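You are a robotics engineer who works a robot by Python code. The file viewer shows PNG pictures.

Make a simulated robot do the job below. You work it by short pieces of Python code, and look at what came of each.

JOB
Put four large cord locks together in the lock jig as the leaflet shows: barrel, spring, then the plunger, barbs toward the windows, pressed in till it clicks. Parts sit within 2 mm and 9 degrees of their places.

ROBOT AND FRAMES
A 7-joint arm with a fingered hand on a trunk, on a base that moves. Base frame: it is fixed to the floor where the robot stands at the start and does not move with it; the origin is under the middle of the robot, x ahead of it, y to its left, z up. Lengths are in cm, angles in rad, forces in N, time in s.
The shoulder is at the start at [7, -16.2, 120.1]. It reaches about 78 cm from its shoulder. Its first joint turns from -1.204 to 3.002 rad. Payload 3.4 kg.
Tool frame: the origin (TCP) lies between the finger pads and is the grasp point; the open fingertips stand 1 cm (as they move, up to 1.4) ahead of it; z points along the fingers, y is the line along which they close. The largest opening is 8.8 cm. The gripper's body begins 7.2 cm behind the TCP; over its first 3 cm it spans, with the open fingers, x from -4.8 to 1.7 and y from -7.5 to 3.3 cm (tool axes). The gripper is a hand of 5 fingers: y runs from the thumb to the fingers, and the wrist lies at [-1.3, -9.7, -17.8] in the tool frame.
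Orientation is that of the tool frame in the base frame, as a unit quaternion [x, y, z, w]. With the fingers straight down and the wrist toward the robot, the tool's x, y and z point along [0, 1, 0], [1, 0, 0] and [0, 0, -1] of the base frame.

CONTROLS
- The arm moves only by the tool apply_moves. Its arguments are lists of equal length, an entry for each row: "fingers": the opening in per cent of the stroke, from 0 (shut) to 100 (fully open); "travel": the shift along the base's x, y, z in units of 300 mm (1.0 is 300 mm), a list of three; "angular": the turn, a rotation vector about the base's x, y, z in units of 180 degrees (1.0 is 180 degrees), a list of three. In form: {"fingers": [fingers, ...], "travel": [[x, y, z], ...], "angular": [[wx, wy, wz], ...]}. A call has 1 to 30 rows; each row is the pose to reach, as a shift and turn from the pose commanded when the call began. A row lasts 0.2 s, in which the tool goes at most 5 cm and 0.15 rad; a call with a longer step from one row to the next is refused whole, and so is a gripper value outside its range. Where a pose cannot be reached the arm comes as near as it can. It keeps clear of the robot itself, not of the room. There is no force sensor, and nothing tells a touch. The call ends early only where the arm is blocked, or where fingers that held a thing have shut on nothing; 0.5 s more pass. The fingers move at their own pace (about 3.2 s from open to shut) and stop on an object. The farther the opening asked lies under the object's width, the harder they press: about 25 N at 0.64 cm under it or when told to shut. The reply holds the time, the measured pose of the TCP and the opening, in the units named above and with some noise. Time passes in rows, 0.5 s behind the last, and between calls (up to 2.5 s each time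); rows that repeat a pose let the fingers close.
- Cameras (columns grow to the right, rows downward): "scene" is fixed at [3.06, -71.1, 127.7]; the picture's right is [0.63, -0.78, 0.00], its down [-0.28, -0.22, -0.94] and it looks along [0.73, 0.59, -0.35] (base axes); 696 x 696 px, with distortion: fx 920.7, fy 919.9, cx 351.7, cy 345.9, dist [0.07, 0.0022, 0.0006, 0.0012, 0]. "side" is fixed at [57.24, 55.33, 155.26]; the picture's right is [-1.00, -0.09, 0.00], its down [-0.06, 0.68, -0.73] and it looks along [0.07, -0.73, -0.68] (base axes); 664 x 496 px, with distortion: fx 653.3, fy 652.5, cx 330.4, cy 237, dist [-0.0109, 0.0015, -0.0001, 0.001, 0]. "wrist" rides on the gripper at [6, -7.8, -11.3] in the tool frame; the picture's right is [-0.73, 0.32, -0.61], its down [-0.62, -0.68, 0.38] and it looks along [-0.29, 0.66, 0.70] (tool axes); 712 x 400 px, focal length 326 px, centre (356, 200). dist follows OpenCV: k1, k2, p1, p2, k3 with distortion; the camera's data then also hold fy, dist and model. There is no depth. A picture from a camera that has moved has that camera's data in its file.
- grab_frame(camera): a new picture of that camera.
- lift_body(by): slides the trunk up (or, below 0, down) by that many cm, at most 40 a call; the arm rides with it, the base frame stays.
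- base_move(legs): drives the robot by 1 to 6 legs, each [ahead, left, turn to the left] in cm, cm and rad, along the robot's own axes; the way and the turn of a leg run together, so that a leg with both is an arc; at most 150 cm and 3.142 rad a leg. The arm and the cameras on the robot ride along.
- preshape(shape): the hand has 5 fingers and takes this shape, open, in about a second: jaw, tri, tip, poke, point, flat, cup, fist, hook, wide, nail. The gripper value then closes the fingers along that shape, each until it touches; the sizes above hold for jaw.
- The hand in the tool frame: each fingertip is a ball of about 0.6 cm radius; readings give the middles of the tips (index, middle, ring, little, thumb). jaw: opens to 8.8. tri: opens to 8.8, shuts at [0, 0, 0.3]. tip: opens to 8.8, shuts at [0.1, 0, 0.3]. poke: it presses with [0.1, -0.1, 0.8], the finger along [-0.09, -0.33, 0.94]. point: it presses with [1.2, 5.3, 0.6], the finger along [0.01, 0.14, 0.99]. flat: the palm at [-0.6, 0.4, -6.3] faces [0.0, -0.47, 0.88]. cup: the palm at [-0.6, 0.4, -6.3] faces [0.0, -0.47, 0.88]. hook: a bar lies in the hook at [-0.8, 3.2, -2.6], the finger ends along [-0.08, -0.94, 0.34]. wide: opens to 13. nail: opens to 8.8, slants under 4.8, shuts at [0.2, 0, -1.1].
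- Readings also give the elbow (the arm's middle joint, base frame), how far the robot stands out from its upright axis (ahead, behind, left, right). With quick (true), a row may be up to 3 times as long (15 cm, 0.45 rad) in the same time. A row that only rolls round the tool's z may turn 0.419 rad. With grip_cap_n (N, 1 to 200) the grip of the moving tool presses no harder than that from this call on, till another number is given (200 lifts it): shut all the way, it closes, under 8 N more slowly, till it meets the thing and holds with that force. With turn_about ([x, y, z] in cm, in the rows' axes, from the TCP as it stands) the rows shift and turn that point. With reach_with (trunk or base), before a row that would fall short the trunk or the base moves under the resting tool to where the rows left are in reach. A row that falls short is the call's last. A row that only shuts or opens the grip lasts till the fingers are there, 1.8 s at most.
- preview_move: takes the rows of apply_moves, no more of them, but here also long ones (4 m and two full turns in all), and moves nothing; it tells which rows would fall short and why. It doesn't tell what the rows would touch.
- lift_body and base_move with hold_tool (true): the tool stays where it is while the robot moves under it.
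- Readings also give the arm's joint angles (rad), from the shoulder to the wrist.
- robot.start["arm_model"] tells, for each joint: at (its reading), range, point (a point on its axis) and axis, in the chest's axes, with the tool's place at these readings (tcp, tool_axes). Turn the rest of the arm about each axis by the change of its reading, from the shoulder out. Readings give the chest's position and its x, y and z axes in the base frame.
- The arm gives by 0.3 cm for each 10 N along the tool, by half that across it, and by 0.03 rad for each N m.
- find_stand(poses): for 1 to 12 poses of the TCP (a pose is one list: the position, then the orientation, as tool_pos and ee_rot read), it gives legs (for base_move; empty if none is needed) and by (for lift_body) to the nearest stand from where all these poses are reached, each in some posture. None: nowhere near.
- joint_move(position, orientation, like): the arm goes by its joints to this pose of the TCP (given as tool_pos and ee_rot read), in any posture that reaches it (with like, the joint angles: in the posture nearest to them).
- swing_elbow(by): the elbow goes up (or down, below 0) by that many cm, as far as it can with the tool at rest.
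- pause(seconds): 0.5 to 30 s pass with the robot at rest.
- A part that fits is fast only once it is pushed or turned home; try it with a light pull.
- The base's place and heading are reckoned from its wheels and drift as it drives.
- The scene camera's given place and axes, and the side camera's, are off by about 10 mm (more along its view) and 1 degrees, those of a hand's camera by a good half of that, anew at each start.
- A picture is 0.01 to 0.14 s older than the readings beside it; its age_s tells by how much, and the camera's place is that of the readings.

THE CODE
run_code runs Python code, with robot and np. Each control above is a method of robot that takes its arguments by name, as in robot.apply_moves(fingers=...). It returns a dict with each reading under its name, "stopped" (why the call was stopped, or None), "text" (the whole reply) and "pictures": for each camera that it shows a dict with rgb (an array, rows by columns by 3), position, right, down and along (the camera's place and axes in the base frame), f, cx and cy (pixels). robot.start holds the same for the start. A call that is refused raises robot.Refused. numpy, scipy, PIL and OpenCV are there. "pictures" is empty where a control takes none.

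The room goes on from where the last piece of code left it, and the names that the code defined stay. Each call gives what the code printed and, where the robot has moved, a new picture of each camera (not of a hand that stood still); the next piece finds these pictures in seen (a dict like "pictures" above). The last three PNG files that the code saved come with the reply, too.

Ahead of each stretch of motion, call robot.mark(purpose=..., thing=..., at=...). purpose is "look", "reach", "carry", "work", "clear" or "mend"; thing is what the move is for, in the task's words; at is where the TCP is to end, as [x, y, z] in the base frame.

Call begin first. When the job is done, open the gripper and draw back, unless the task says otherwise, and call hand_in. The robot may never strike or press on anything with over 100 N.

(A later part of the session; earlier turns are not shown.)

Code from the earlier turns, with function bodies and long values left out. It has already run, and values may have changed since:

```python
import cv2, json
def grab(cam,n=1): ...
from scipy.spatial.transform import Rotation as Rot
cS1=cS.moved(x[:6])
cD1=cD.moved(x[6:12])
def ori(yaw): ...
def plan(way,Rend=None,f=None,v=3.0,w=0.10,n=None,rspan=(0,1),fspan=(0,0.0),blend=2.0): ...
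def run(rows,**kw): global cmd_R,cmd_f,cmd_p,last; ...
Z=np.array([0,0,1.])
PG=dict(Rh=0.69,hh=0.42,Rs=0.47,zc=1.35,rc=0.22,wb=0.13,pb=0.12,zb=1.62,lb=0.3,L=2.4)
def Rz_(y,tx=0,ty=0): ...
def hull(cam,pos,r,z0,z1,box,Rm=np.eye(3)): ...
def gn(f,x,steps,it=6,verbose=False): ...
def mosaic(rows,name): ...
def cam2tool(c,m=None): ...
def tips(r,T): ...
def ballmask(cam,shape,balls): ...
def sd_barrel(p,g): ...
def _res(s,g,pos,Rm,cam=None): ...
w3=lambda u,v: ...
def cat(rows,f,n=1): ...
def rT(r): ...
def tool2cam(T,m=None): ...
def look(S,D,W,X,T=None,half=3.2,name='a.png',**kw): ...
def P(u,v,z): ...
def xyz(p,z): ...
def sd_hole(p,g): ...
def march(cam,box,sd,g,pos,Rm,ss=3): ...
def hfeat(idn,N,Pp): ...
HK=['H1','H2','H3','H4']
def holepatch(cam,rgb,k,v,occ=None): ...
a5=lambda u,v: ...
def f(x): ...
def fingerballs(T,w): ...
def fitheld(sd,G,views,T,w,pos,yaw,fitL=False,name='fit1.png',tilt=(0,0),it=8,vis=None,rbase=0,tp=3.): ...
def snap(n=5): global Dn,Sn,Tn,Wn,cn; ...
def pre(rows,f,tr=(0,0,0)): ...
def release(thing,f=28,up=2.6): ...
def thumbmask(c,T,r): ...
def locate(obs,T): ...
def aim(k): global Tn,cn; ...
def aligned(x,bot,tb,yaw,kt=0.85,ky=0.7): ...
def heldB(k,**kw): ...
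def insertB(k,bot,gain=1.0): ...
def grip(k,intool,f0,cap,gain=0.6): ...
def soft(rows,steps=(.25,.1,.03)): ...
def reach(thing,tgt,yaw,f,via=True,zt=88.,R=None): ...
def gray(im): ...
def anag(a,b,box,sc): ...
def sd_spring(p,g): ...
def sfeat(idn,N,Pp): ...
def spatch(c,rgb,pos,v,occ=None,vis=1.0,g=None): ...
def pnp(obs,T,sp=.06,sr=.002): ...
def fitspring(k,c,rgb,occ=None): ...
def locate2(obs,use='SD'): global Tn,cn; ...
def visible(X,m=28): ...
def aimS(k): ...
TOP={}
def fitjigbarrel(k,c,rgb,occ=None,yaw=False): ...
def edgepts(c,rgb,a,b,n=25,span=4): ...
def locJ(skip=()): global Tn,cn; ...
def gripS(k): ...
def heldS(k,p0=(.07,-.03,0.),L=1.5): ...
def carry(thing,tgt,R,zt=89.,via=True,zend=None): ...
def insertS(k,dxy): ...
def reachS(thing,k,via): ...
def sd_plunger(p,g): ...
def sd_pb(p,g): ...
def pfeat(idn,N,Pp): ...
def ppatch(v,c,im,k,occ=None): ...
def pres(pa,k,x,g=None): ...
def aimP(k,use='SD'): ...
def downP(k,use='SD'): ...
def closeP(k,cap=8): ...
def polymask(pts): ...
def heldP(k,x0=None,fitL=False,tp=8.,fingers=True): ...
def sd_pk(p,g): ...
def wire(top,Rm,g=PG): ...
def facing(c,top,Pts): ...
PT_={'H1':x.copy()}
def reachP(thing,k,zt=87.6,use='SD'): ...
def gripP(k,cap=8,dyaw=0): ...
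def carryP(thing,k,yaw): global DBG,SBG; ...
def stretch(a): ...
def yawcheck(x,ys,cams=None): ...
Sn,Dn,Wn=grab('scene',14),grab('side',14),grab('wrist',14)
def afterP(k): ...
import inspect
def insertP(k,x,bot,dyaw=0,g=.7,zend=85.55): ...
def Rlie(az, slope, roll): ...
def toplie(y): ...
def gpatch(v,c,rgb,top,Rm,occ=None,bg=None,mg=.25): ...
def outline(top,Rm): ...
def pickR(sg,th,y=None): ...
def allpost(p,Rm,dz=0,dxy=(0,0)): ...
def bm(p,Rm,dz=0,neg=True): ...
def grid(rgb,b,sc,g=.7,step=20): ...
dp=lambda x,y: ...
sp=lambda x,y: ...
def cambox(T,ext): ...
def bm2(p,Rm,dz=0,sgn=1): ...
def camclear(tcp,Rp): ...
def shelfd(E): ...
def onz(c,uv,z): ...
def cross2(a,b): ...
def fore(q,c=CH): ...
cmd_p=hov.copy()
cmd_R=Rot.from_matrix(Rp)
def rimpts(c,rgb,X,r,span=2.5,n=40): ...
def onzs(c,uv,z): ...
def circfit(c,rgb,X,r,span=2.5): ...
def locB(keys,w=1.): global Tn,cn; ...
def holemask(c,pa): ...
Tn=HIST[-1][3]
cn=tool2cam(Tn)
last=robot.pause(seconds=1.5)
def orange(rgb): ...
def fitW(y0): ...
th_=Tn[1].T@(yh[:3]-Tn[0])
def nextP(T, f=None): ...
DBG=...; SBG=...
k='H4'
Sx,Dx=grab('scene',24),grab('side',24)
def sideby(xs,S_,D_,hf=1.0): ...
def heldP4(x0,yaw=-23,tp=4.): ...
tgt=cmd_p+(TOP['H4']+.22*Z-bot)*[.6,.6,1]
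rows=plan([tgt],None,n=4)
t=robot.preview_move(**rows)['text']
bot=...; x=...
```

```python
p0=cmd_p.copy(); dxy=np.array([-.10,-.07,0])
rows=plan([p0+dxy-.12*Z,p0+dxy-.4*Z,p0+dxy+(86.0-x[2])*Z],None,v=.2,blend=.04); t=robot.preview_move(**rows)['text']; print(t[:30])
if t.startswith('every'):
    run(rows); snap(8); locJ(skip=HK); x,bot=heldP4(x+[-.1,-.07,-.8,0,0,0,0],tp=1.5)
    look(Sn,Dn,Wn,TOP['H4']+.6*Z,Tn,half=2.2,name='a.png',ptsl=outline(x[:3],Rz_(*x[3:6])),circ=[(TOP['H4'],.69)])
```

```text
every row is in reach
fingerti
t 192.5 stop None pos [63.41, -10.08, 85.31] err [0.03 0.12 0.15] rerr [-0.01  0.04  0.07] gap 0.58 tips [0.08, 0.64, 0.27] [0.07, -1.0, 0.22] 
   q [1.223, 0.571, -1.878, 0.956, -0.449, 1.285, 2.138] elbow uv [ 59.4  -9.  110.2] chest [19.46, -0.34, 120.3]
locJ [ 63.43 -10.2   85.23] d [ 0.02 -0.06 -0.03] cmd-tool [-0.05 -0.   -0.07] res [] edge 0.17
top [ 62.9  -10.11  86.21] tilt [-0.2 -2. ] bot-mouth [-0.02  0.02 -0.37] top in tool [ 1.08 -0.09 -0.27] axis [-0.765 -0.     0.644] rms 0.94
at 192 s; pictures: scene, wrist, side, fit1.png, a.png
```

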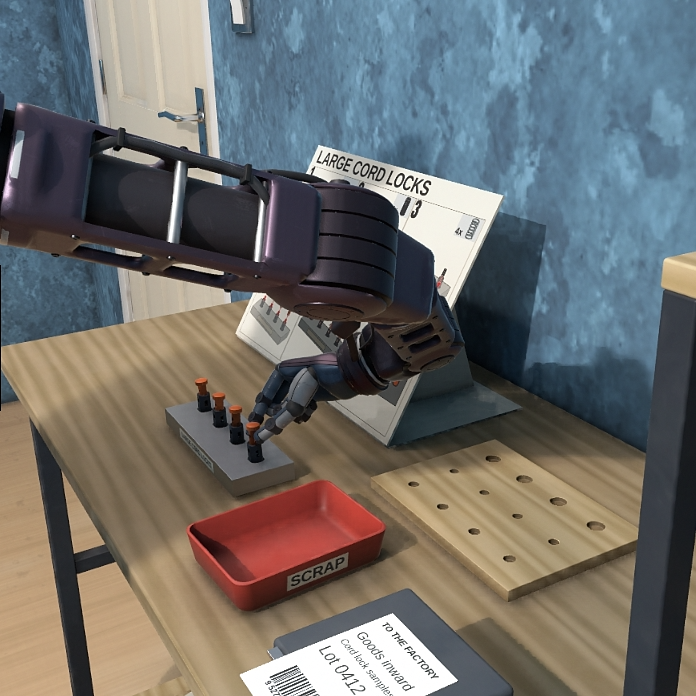

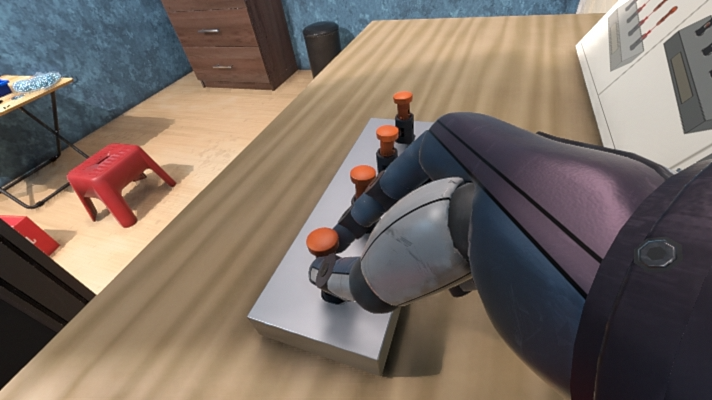

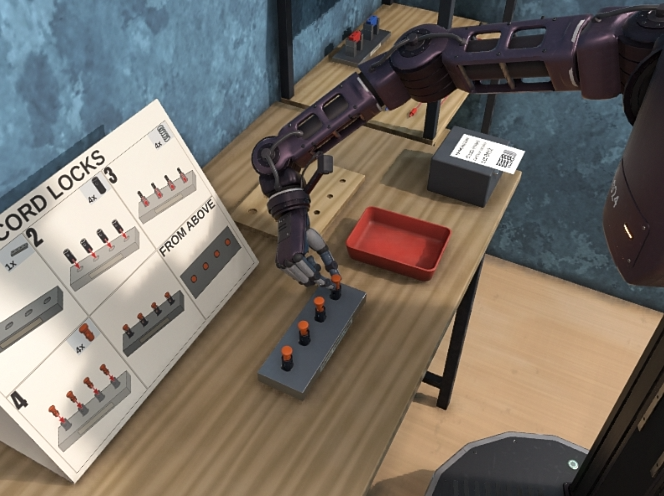

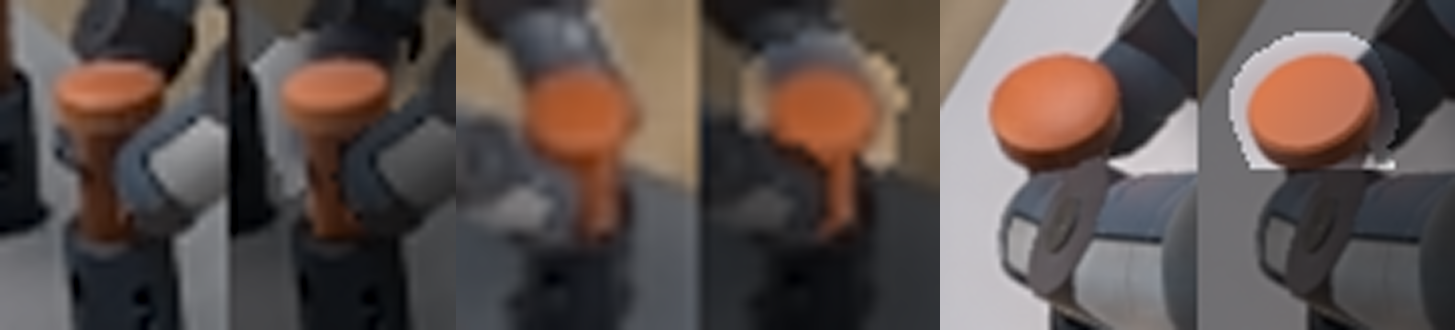

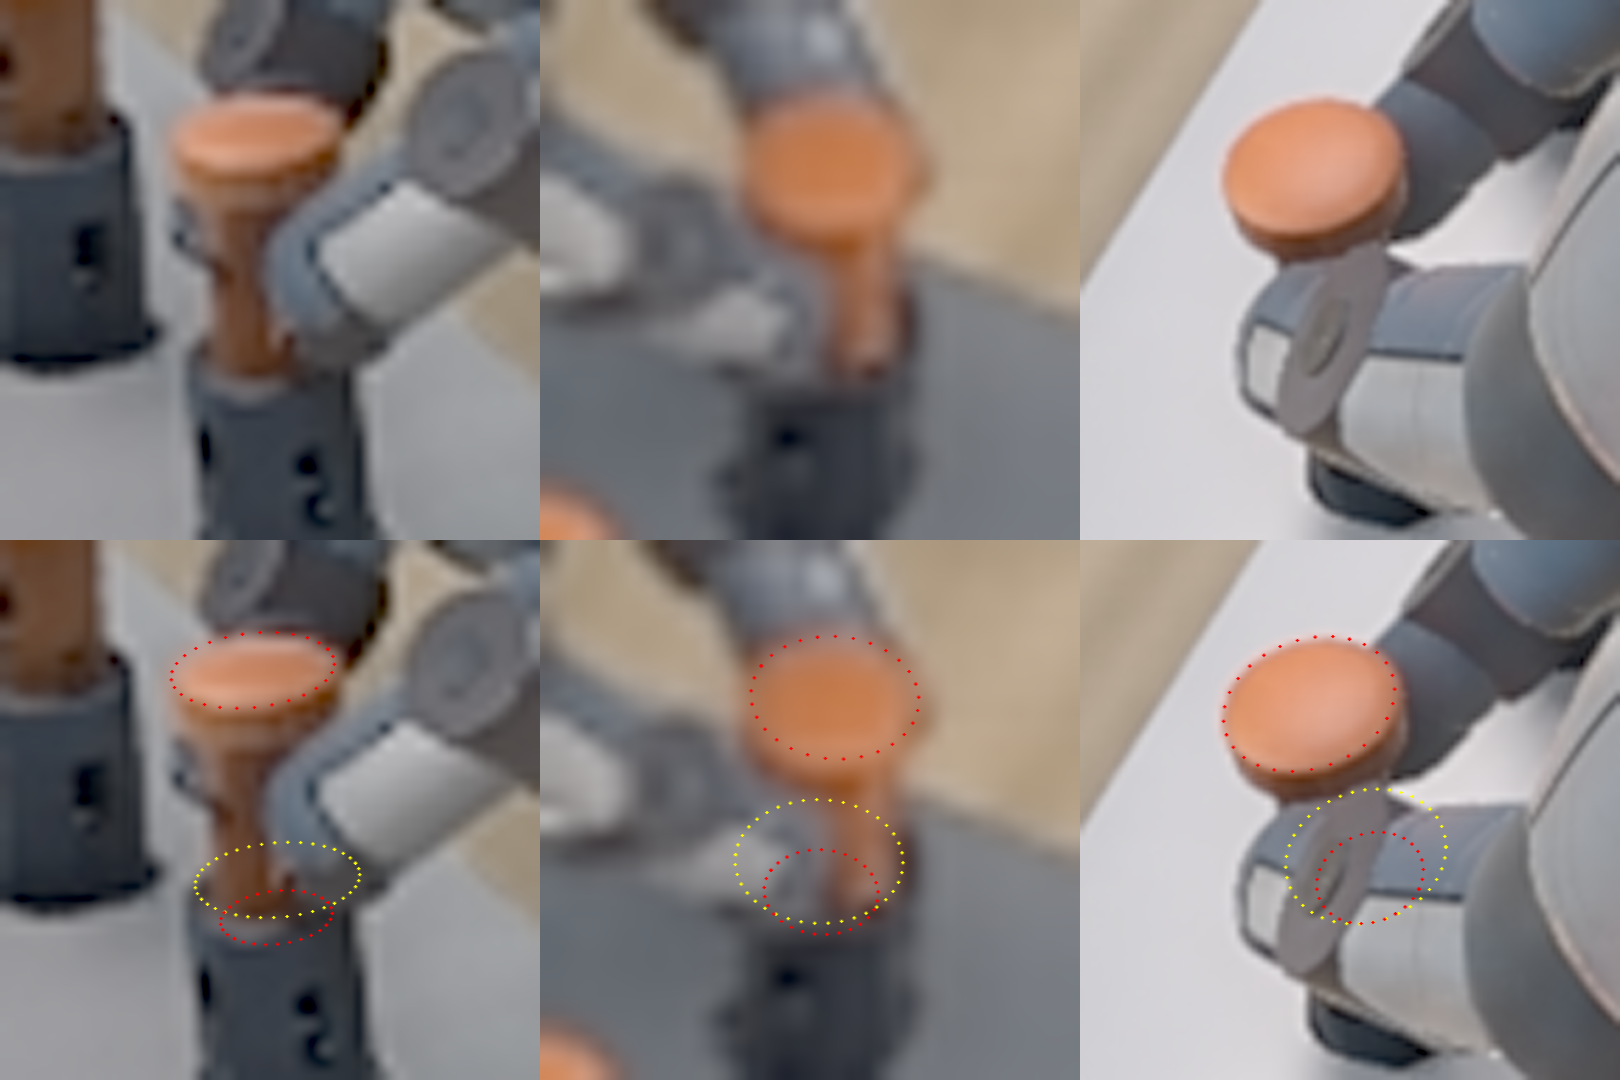

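```python
run(plan([cmd_p+[.07,-.01,-.25]],n=3),grip_cap_n=9); snap(8); locJ(skip=HK); x,bot=heldP4(x+[.05,0,-.2,0,0,0,0],tp=1.5)
look(Sn,Dn,Wn,TOP['H4']+.6*Z,Tn,half=2.2,name='a.png',ptsl=outline(x[:3],Rz_(*x[3:6])),circ=[(TOP['H4'],.69)])
```

```text
t 193.3 stop None pos [63.49, -10.25, 85.16] err [ 0.04 -0.04  0.25] rerr [-0.01  0.04  0.07] gap 0.45 tips [0.08, 0.64, 0.27] [0.02, -0.85, 0.18] 
   q [1.22, 0.564, -1.876, 0.939, -0.447, 1.293, 2.131] elbow uv [ 60.   -9.  110.1] chest [19.45, -0.33, 120.31]
locJ [ 63.54 -10.27  85.11] d [ 0.01 -0.03 -0.02] cmd-tool [-0.09  0.06 -0.2 ] res [] edge 0.14
top [ 62.96 -10.12  86.13] tilt [ 0.3 -0.3] bot-mouth [-0.04  0.03 -0.46] top in tool [ 1.16 -0.05 -0.23] axis [-0.745 -0.001  0.667] rms 0.78
at 193 s; pictures: scene, wrist, side, fit1.png, a.png
```

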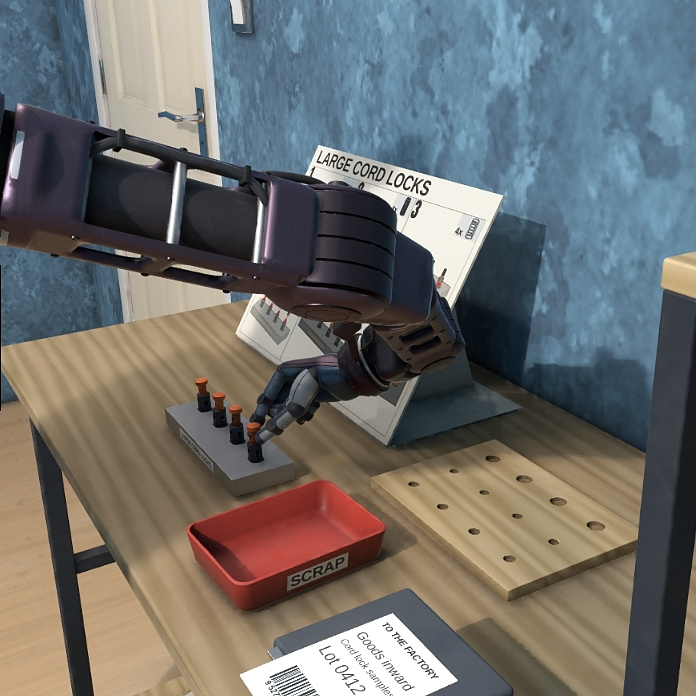

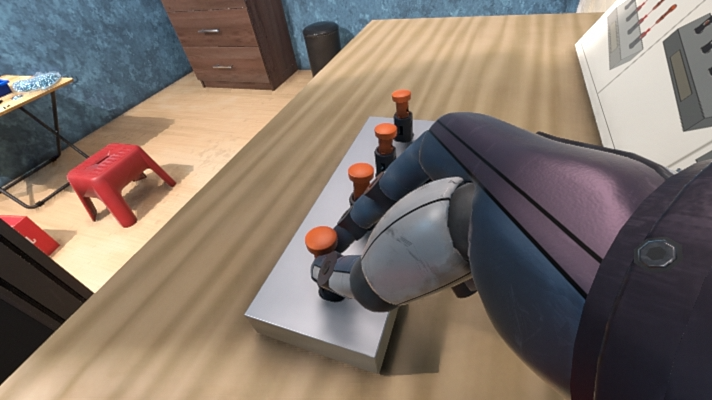

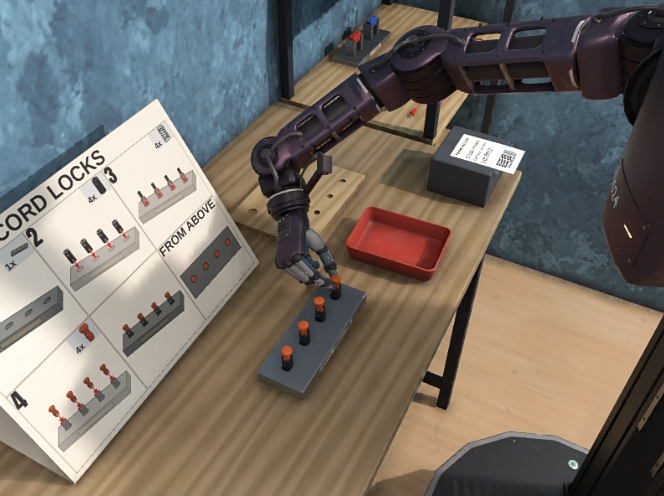

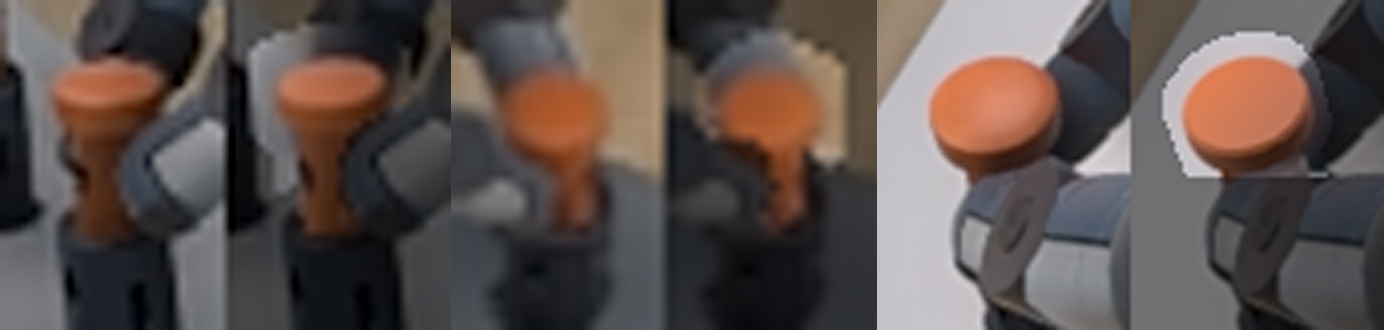

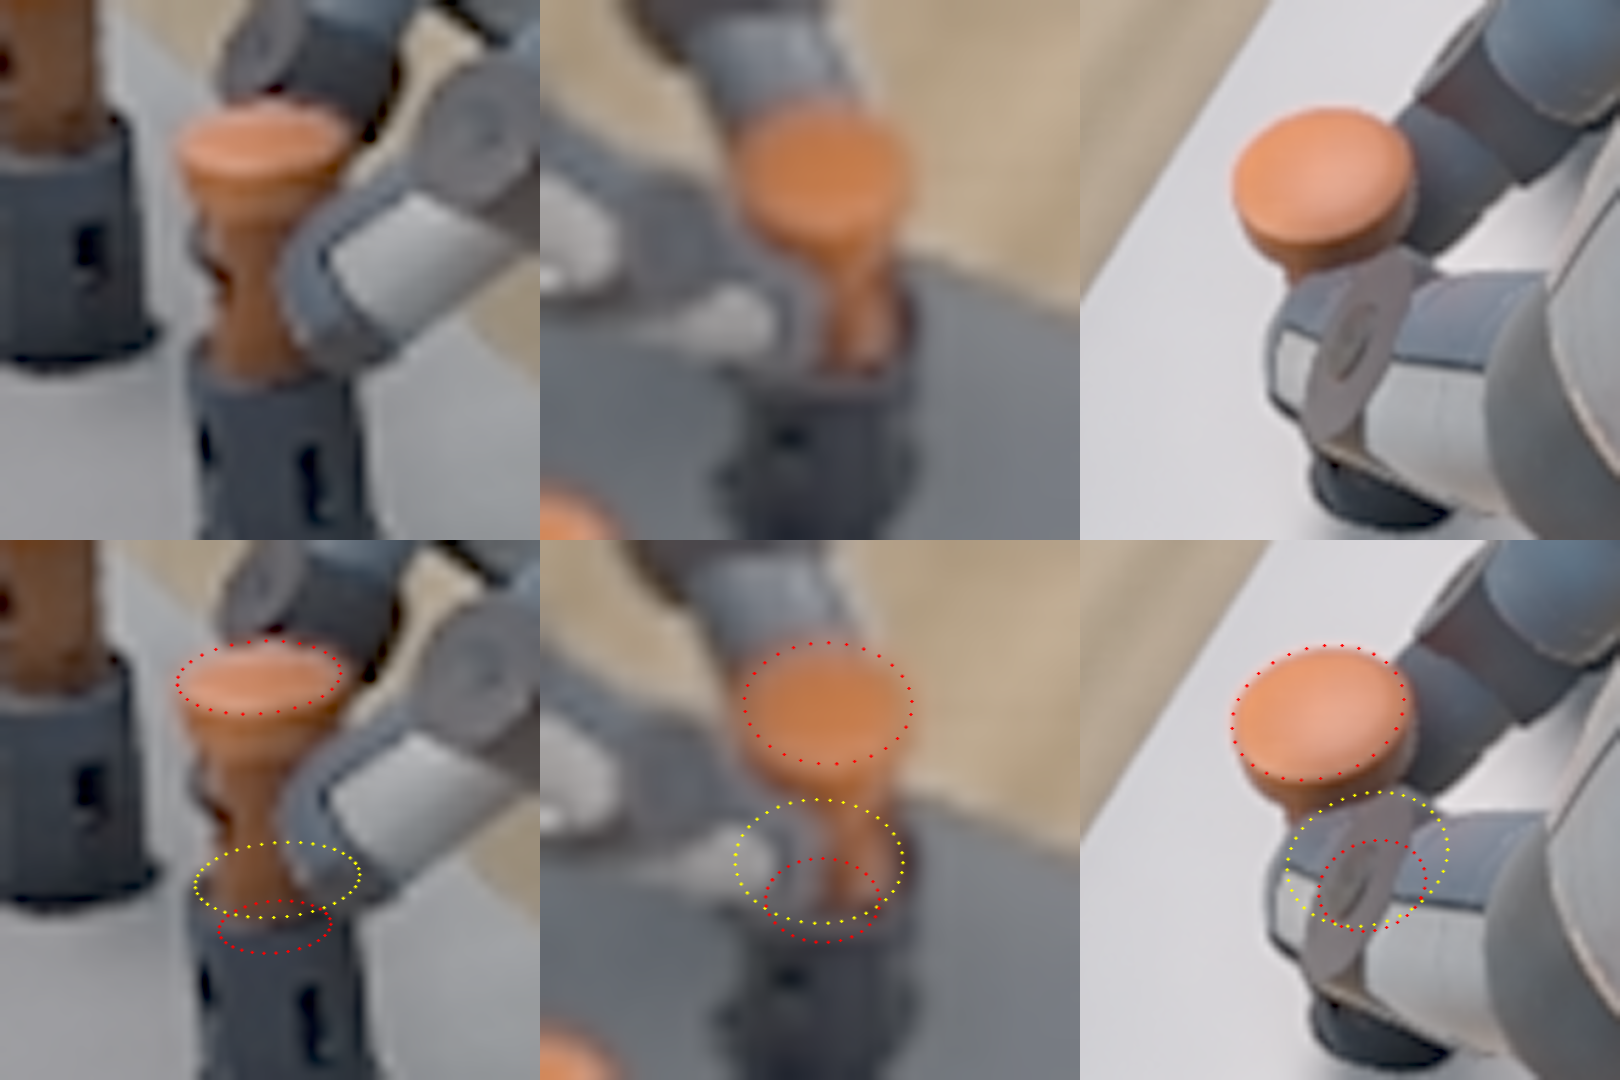

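```python
FD=np.array([-.09,-.33,.94]); FD/=np.linalg.norm(FD)
def pokeR(yaw,kk=1.):
    R=ori(yaw); d=R.apply(FD); ax=np.cross(d,-Z); return Rot.from_rotvec(ax/np.linalg.norm(ax)*np.arcsin(np.linalg.norm(ax))*kk)*R
for kk in (0,.5,1):
    for yaw in (20,40,55,70,85):
        s='k %.1f yaw %d'%(kk,yaw)
        for h in ('H4','H1'):
            b=bm2(TOP[h]+2.5*Z,pokeR(yaw,kk).as_matrix()); s+='   '+h+(' none' if b is None else ' %.2f %s'%(b[0],b[1].round(2)))
        print(s)
```

```text
k 0.0 yaw 20   H4 0.21 [ 0.78  0.87 -1.24  2.17 -2.65  1.18 -2.19]   H1 0.34 [ 1.58  0.3  -2.17  1.83 -2.52  0.92 -1.44]
k 0.0 yaw 40   H4 0.42 [ 1.16  0.95 -1.67  2.09 -2.43  0.79 -2.42]   H1 0.45 [ 1.31  0.47 -1.79  1.78 -2.41  0.84 -2.19]
k 0.0 yaw 55   H4 0.39 [ 1.57  0.87 -2.18  2.01 -2.23  0.42 -2.6 ]   H1 0.54 [ 1.49  0.44 -2.02  1.71 -2.16  0.53 -2.46]
k 0.0 yaw 70   H4 0.30 [ 0.63  0.82 -0.87  1.9  -1.89  1.09  2.7 ]   H1 0.18 [ 0.79  0.38 -0.96  1.61 -2.1   1.17  2.82]
k 0.0 yaw 85   H4 0.68 [ 1.36  0.88 -1.84  1.79 -1.32  0.66  2.32]   H1 0.55 [ 1.49  0.4  -2.01  1.48 -1.15  0.53  2.43]
k 0.5 yaw 20   H4 0.05 [ 0.38  0.83 -0.84  2.21 -2.81  1.09 -2.36]   H1 0.03 [ 1.36  0.44 -1.97  1.91 -2.84  1.04 -1.47]
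k 0.5 yaw 40   H4 0.38 [ 0.7   1.   -1.19  2.11 -2.47  0.71 -2.62]   H1 0.28 [ 0.79  0.52 -1.18  1.85 -2.59  0.94 -2.57]
k 0.5 yaw 55   H4 0.41 [ 1.49  0.96 -2.16  1.99 -2.38  0.22 -2.53]   H1 0.51 [ 1.35  0.56 -1.9   1.75 -2.35  0.43 -2.43]
k 0.5 yaw 70   H4 0.59 [ 1.39  0.96 -1.98  1.86 -1.22  0.35  2.4 ]   H1 0.34 [ 1.57  0.44 -2.23  1.61 -1.04  0.12  2.59]
k 0.5 yaw 85   H4 0.77 [ 1.28  0.92 -1.79  1.71 -0.98  0.64  1.98]   H1 0.79 [ 1.29  0.5  -1.76  1.44 -1.08  0.6   2.21]
k 1.0 yaw 20   H4 0.07 [ 1.56  0.81 -2.47  2.22  2.79  0.97 -0.99]   H1 -0.25 [ 1.81 -0.08 -2.79  1.95  3.11  1.07 -0.29]
k 1.0 yaw 40   H4 0.32 [ 0.51  1.03 -1.05  2.08 -2.54  0.48 -2.63]   H1 0.15 [ 0.71  0.58 -1.18  1.87 -2.72  0.72 -2.49]
k 1.0 yaw 55   H4 0.38 [ 1.45  1.   -2.19  1.95  1.99  0.07 -0.66]   H1 0.44 [ 1.13  0.64 -1.68  1.75 -2.41  0.32 -2.56]
k 1.0 yaw 70   H4 0.73 [ 1.21  1.01 -1.81  1.78 -0.71  0.37  1.84]   H1 0.70 [ 1.28  0.59 -1.86  1.58 -0.99  0.23  2.3 ]
k 1.0 yaw 85   H4 0.73 [ 1.24  0.92 -1.8   1.61 -0.59  0.68  1.61]   H1 0.81 [ 1.22  0.53 -1.73  1.37 -0.74  0.6   1.87]
at 193 s; pictures: none, as the robot has not moved
```

```python
RPK=pokeR(88,.7); PK=np.array([.1,-.1,.8])
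hovP=TOP['H4']+3.5*Z-RPK.apply(PK)
zb=cmd_R.apply([0,0,-1])
rows=pre(plan([cmd_p+1.5*zb,cmd_p+1.5*zb+1.3*Z,hovP],RPK,23,v=1.0,w=.14,rspan=(.3,1),blend=.7),23)
t=robot.preview_move(**rows)['text']; print(len(rows['fingers']),t[:40])
TT_=[(cmd_p+30*np.array(a),(Rot.from_rotvec(np.pi*np.array(w))*cmd_R).as_matrix()) for a,w in zip(rows['travel'],rows['angular'])]
def headd(p,top): return np.hypot(max(np.linalg.norm((p-top)[:2])-.7,0),max(p[2]-top[2],top[2]-.37-p[2],0))
FJ=[([.03,1.7,.3],.55),([.1,2.25,-.45],.6),([.1,2.8,-1.2],.7),([.2,3.2,-2.3],.7),([.3,3.5,-3.3],.8),([-.03,-1.72,.23],.6),([-.9,2.7,-2.8],.8)]
print([round(min(headd(T[0]+T[1]@np.array(a),top)-r for a,r in FJ),2) for T in TT_ for top in (PT_['H3'][:3],x[:3])])
if t.startswith('every'):
    robot.mark(purpose='clear',thing='fourth plunger',at=hovP.round(1).tolist())
    run(rows); snap(10); locJ(skip=HK)
    x,bot=heldP('H4',x0=np.r_[x[:3],-23,0,0,PG['L']],tp=2,fingers=False); PT_['H4']=x.copy()
    look(Sn,Dn,Wn,TOP['H4']+.6*Z,Tn,half=2.2,name='b.png'); yawcheck(x,(-32,-22,-12)); print('a.png')
```

```text
13 every row is in reach
fingertips at the 
[np.float64(0.92), np.float64(0.82), np.float64(0.98), np.float64(0.77), np.float64(1.08), np.float64(0.71), np.float64(1.25), np.float64(0.7), np.float64(1.51), np.float64(0.76), np.float64(1.8), np.float64(0.91), np.float64(2.05), np.float64(1.0), np.float64(2.31), np.float64(1.07), np.float64(2.5), np.float64(1.12), np.float64(2.7), np.float64(1.17), np.float64(2.9), np.float64(1.26), np.float64(3.07), np.float64(1.35), np.float64(3.18), np.float64(1.42)]
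t 197.0 stop None pos [63.18, -10.21, 88.65] err [0.02 0.02 0.16] rerr [ 0.11  0.12 -0.07] gap 2.34 tips [0.07, 1.76, 0.29] [-0.03, -1.72, 0.24] 
   q [1.326, 0.92, -1.813, 1.67, -0.789, 0.707, 1.808] elbow uv [ 57.7 -19.  114.3] chest [19.45, -0.37, 120.3]
locJ [ 63.2  -10.27  88.59] d [ 0.02 -0.03 -0.02] cmd-tool [-0.04  0.04 -0.1 ] res [] edge 0.2
top [ 63.15 -10.08  86.03] yaw,tilt [-29.8   0.8   1.1] L 2.39 bot-mouth [ 0.09  0.09 -0.56] top in tool [-0.11 -0.41  2.53] rms 1.25 
 per view [([0.01, 0.04, -30.0], 3.6), ([-0.02, -0.05, 3.46], 5.4), ([0.0, -0.0, -30.05], 2.8)]
a.png
at 197 s; pictures: scene, wrist, side, fit1.png, b.png, a.png
```

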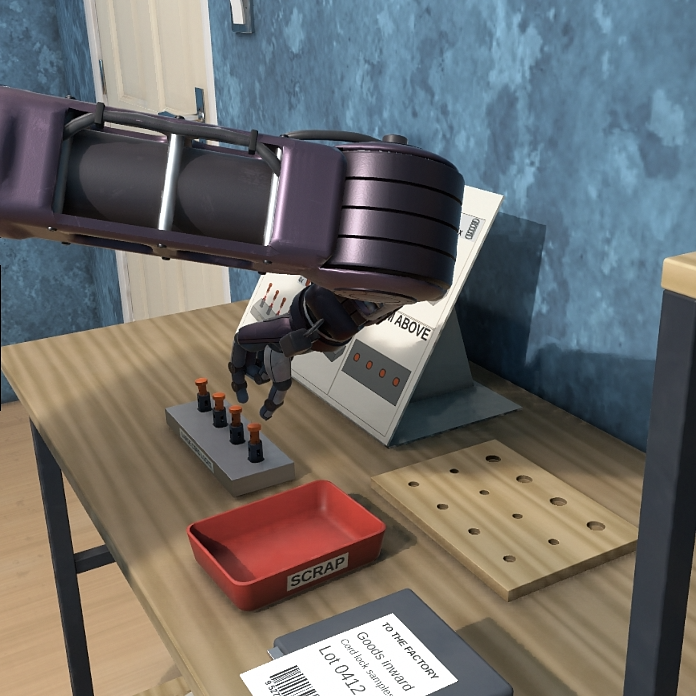

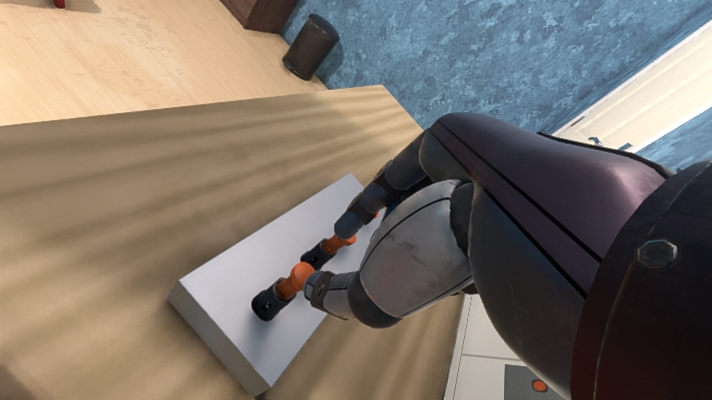

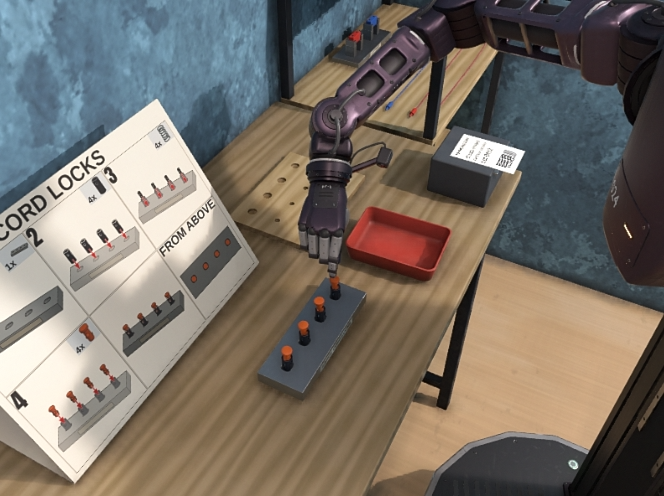

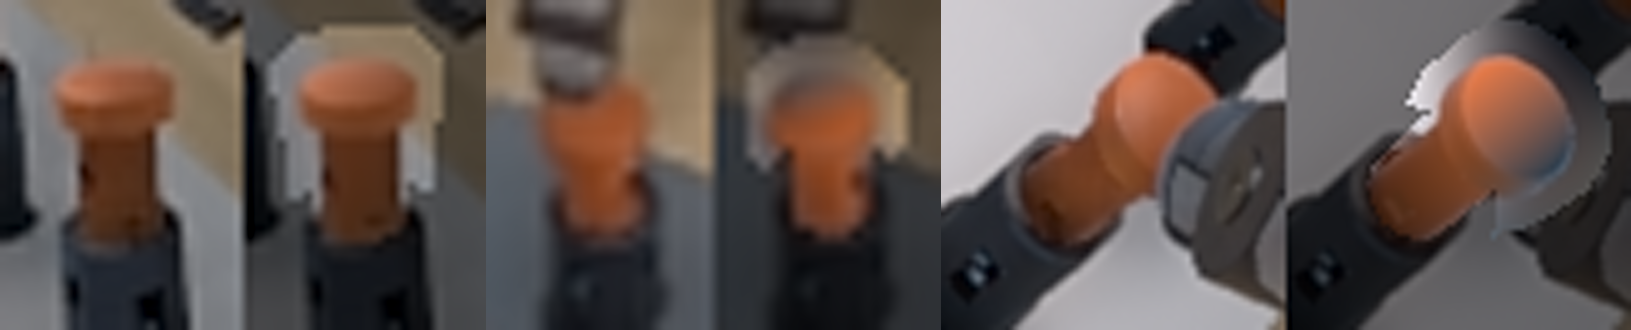

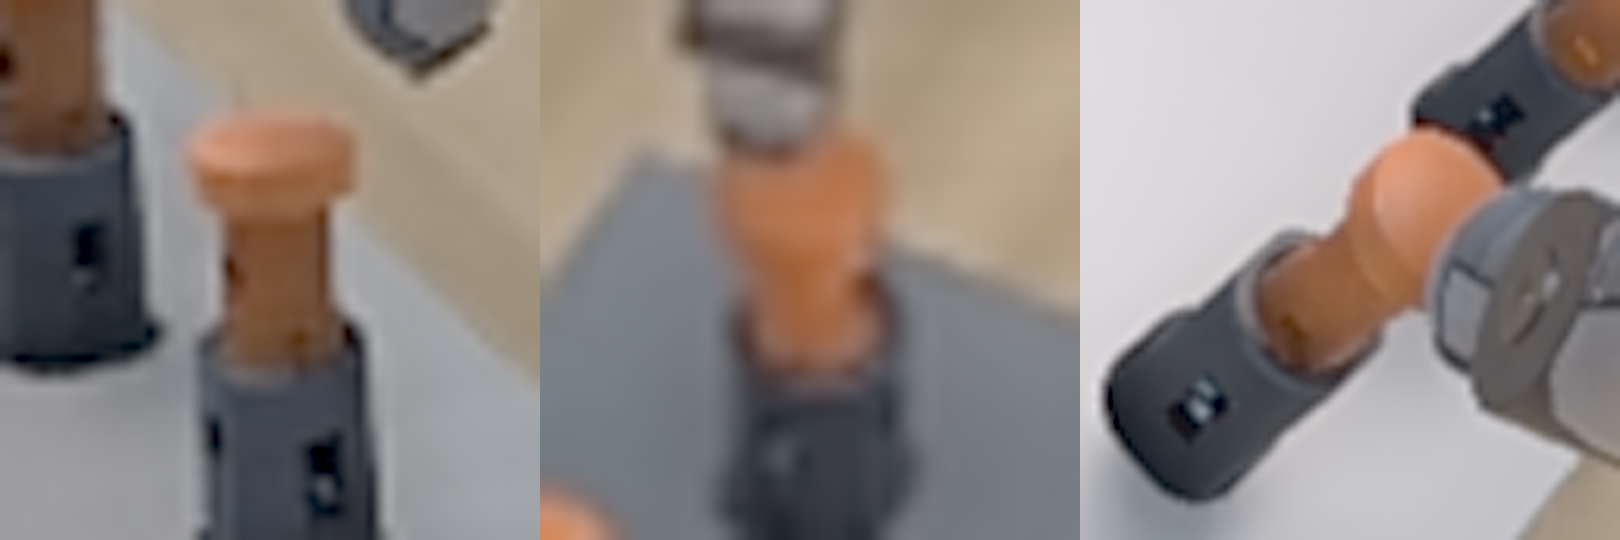

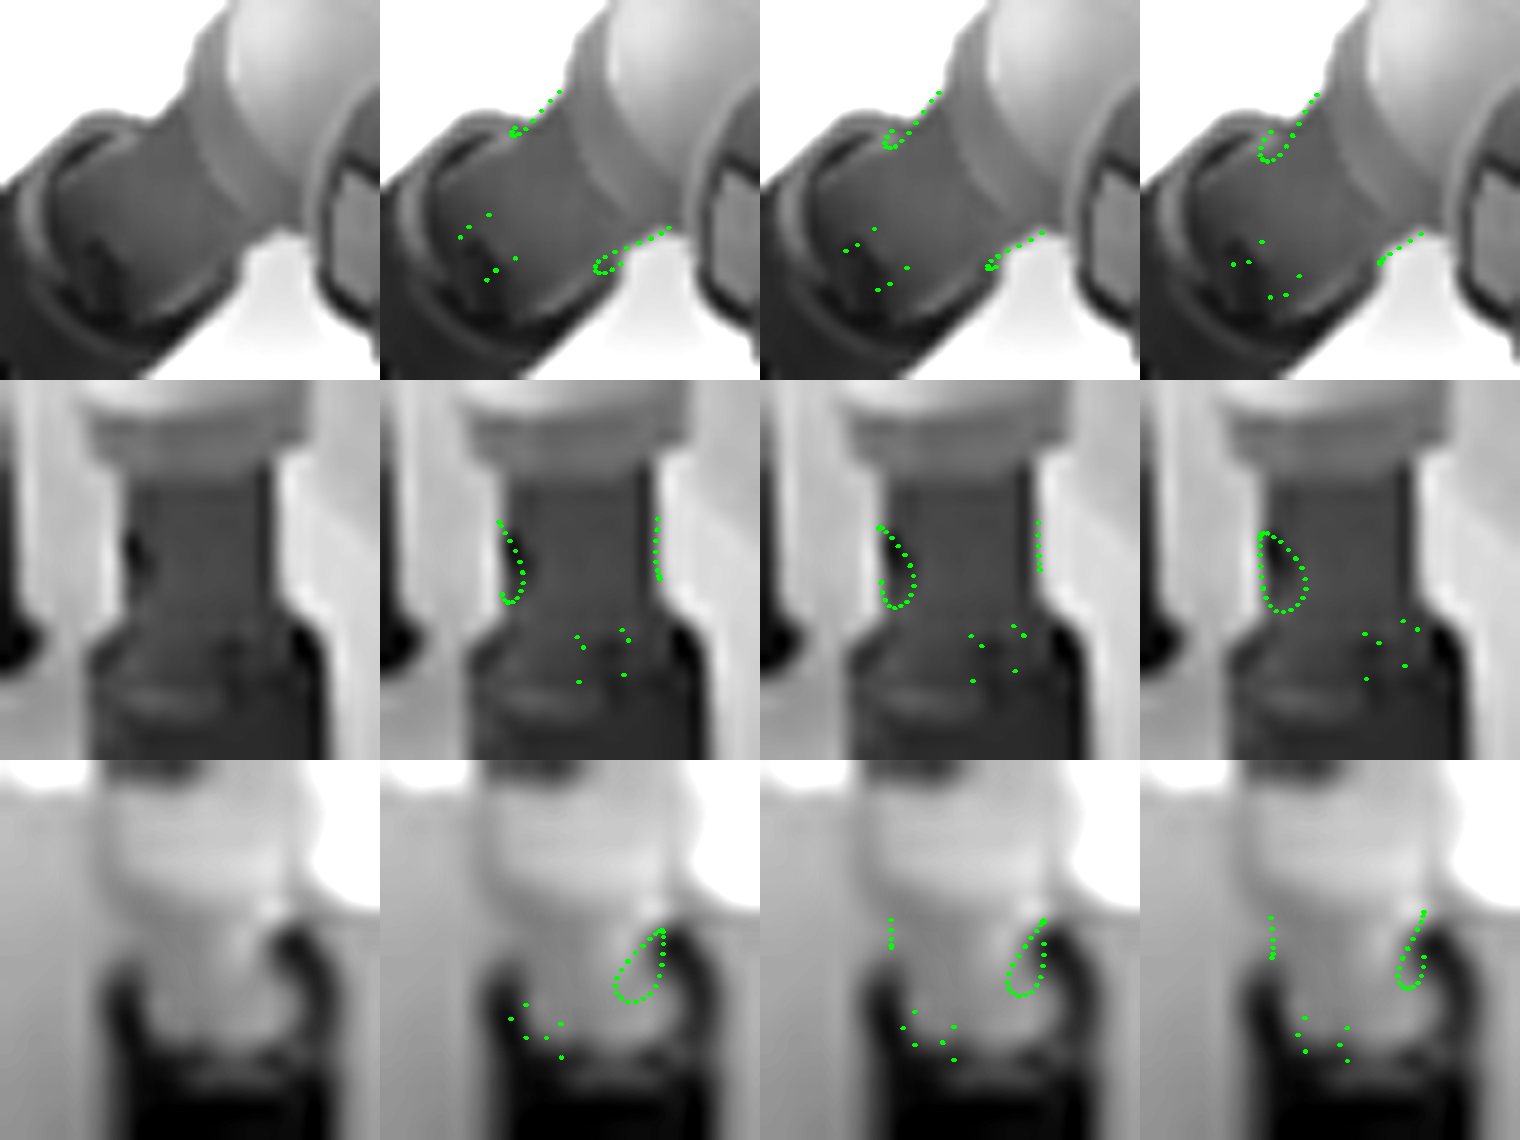

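```python
robot.mark(purpose='reach',thing='head of the fourth plunger',at=(PT_['H4'][:3]-RPK.apply(PK)).round(1).tolist())
last=robot.preshape(shape='poke'); cmd_f=100.; print(last['text'])
snap(16); locJ(skip=HK)
x,bot=heldP('H4',x0=np.r_[PT_['H4'][:3],-17,0,2,PG['L']],tp=3,fingers=False)
look(Sn,Dn,Wn,TOP['H4']+2*Z,Tn,half=4,name='b.png',balls=[(tips(last,Tn)[0],.54)]); yawcheck(x,(-27,-19,-11)); print('a.png')
```

```text
t: 198.6
tool_pos: [63.17, -10.22, 88.65]
ee_rot: [0.018, 0.992, 0.12, -0.031]
finger_gap: 0.02
shape: poke
fingertips: [[0.21, 0.29, 0.32], [-0.81, -0.32, -3.51], [-2.15, -0.57, -4.08], [-3.23, -0.7, -4.91], [1.08, 0.06, -3.28]]
joint angles: [1.325, 0.92, -1.813, 1.669, -0.789, 0.709, 1.808]
elbow: [46.72, -38.86, 114.33]
trunk travel left (down, up): [-68.9, 25.1]
robot x, y, heading: [19.44, -0.25, 0.004]
stands out: [50.2, 26.1, 26.1, 46.3]
chest position: [19.45, -0.37, 120.3]
chest axes: [[1.0, 0.0037, -0.0008], [-0.0037, 1.0, 0.0019], [0.0008, -0.0019, 1.0]]
locJ [ 63.18 -10.28  88.59] d [ 0.01 -0.03 -0.02] cmd-tool [-0.02  0.05 -0.1 ] res [] edge 0.2
top [ 63.15 -10.06  86.01] yaw,tilt [-24.9  -0.9   1.7] L 2.39 bot-mouth [ 0.08  0.04 -0.57] top in tool [-0.14 -0.39  2.55] rms 1.14 
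 per view [([0.01, 0.03, -32.96], 3.3), ([0.02, 0.0, -21.59], 9.4), ([0.0, -0.0, -24.44], 1.9)]
a.png
at 199 s; pictures: scene, wrist, side, fit1.png, b.png, a.png
```

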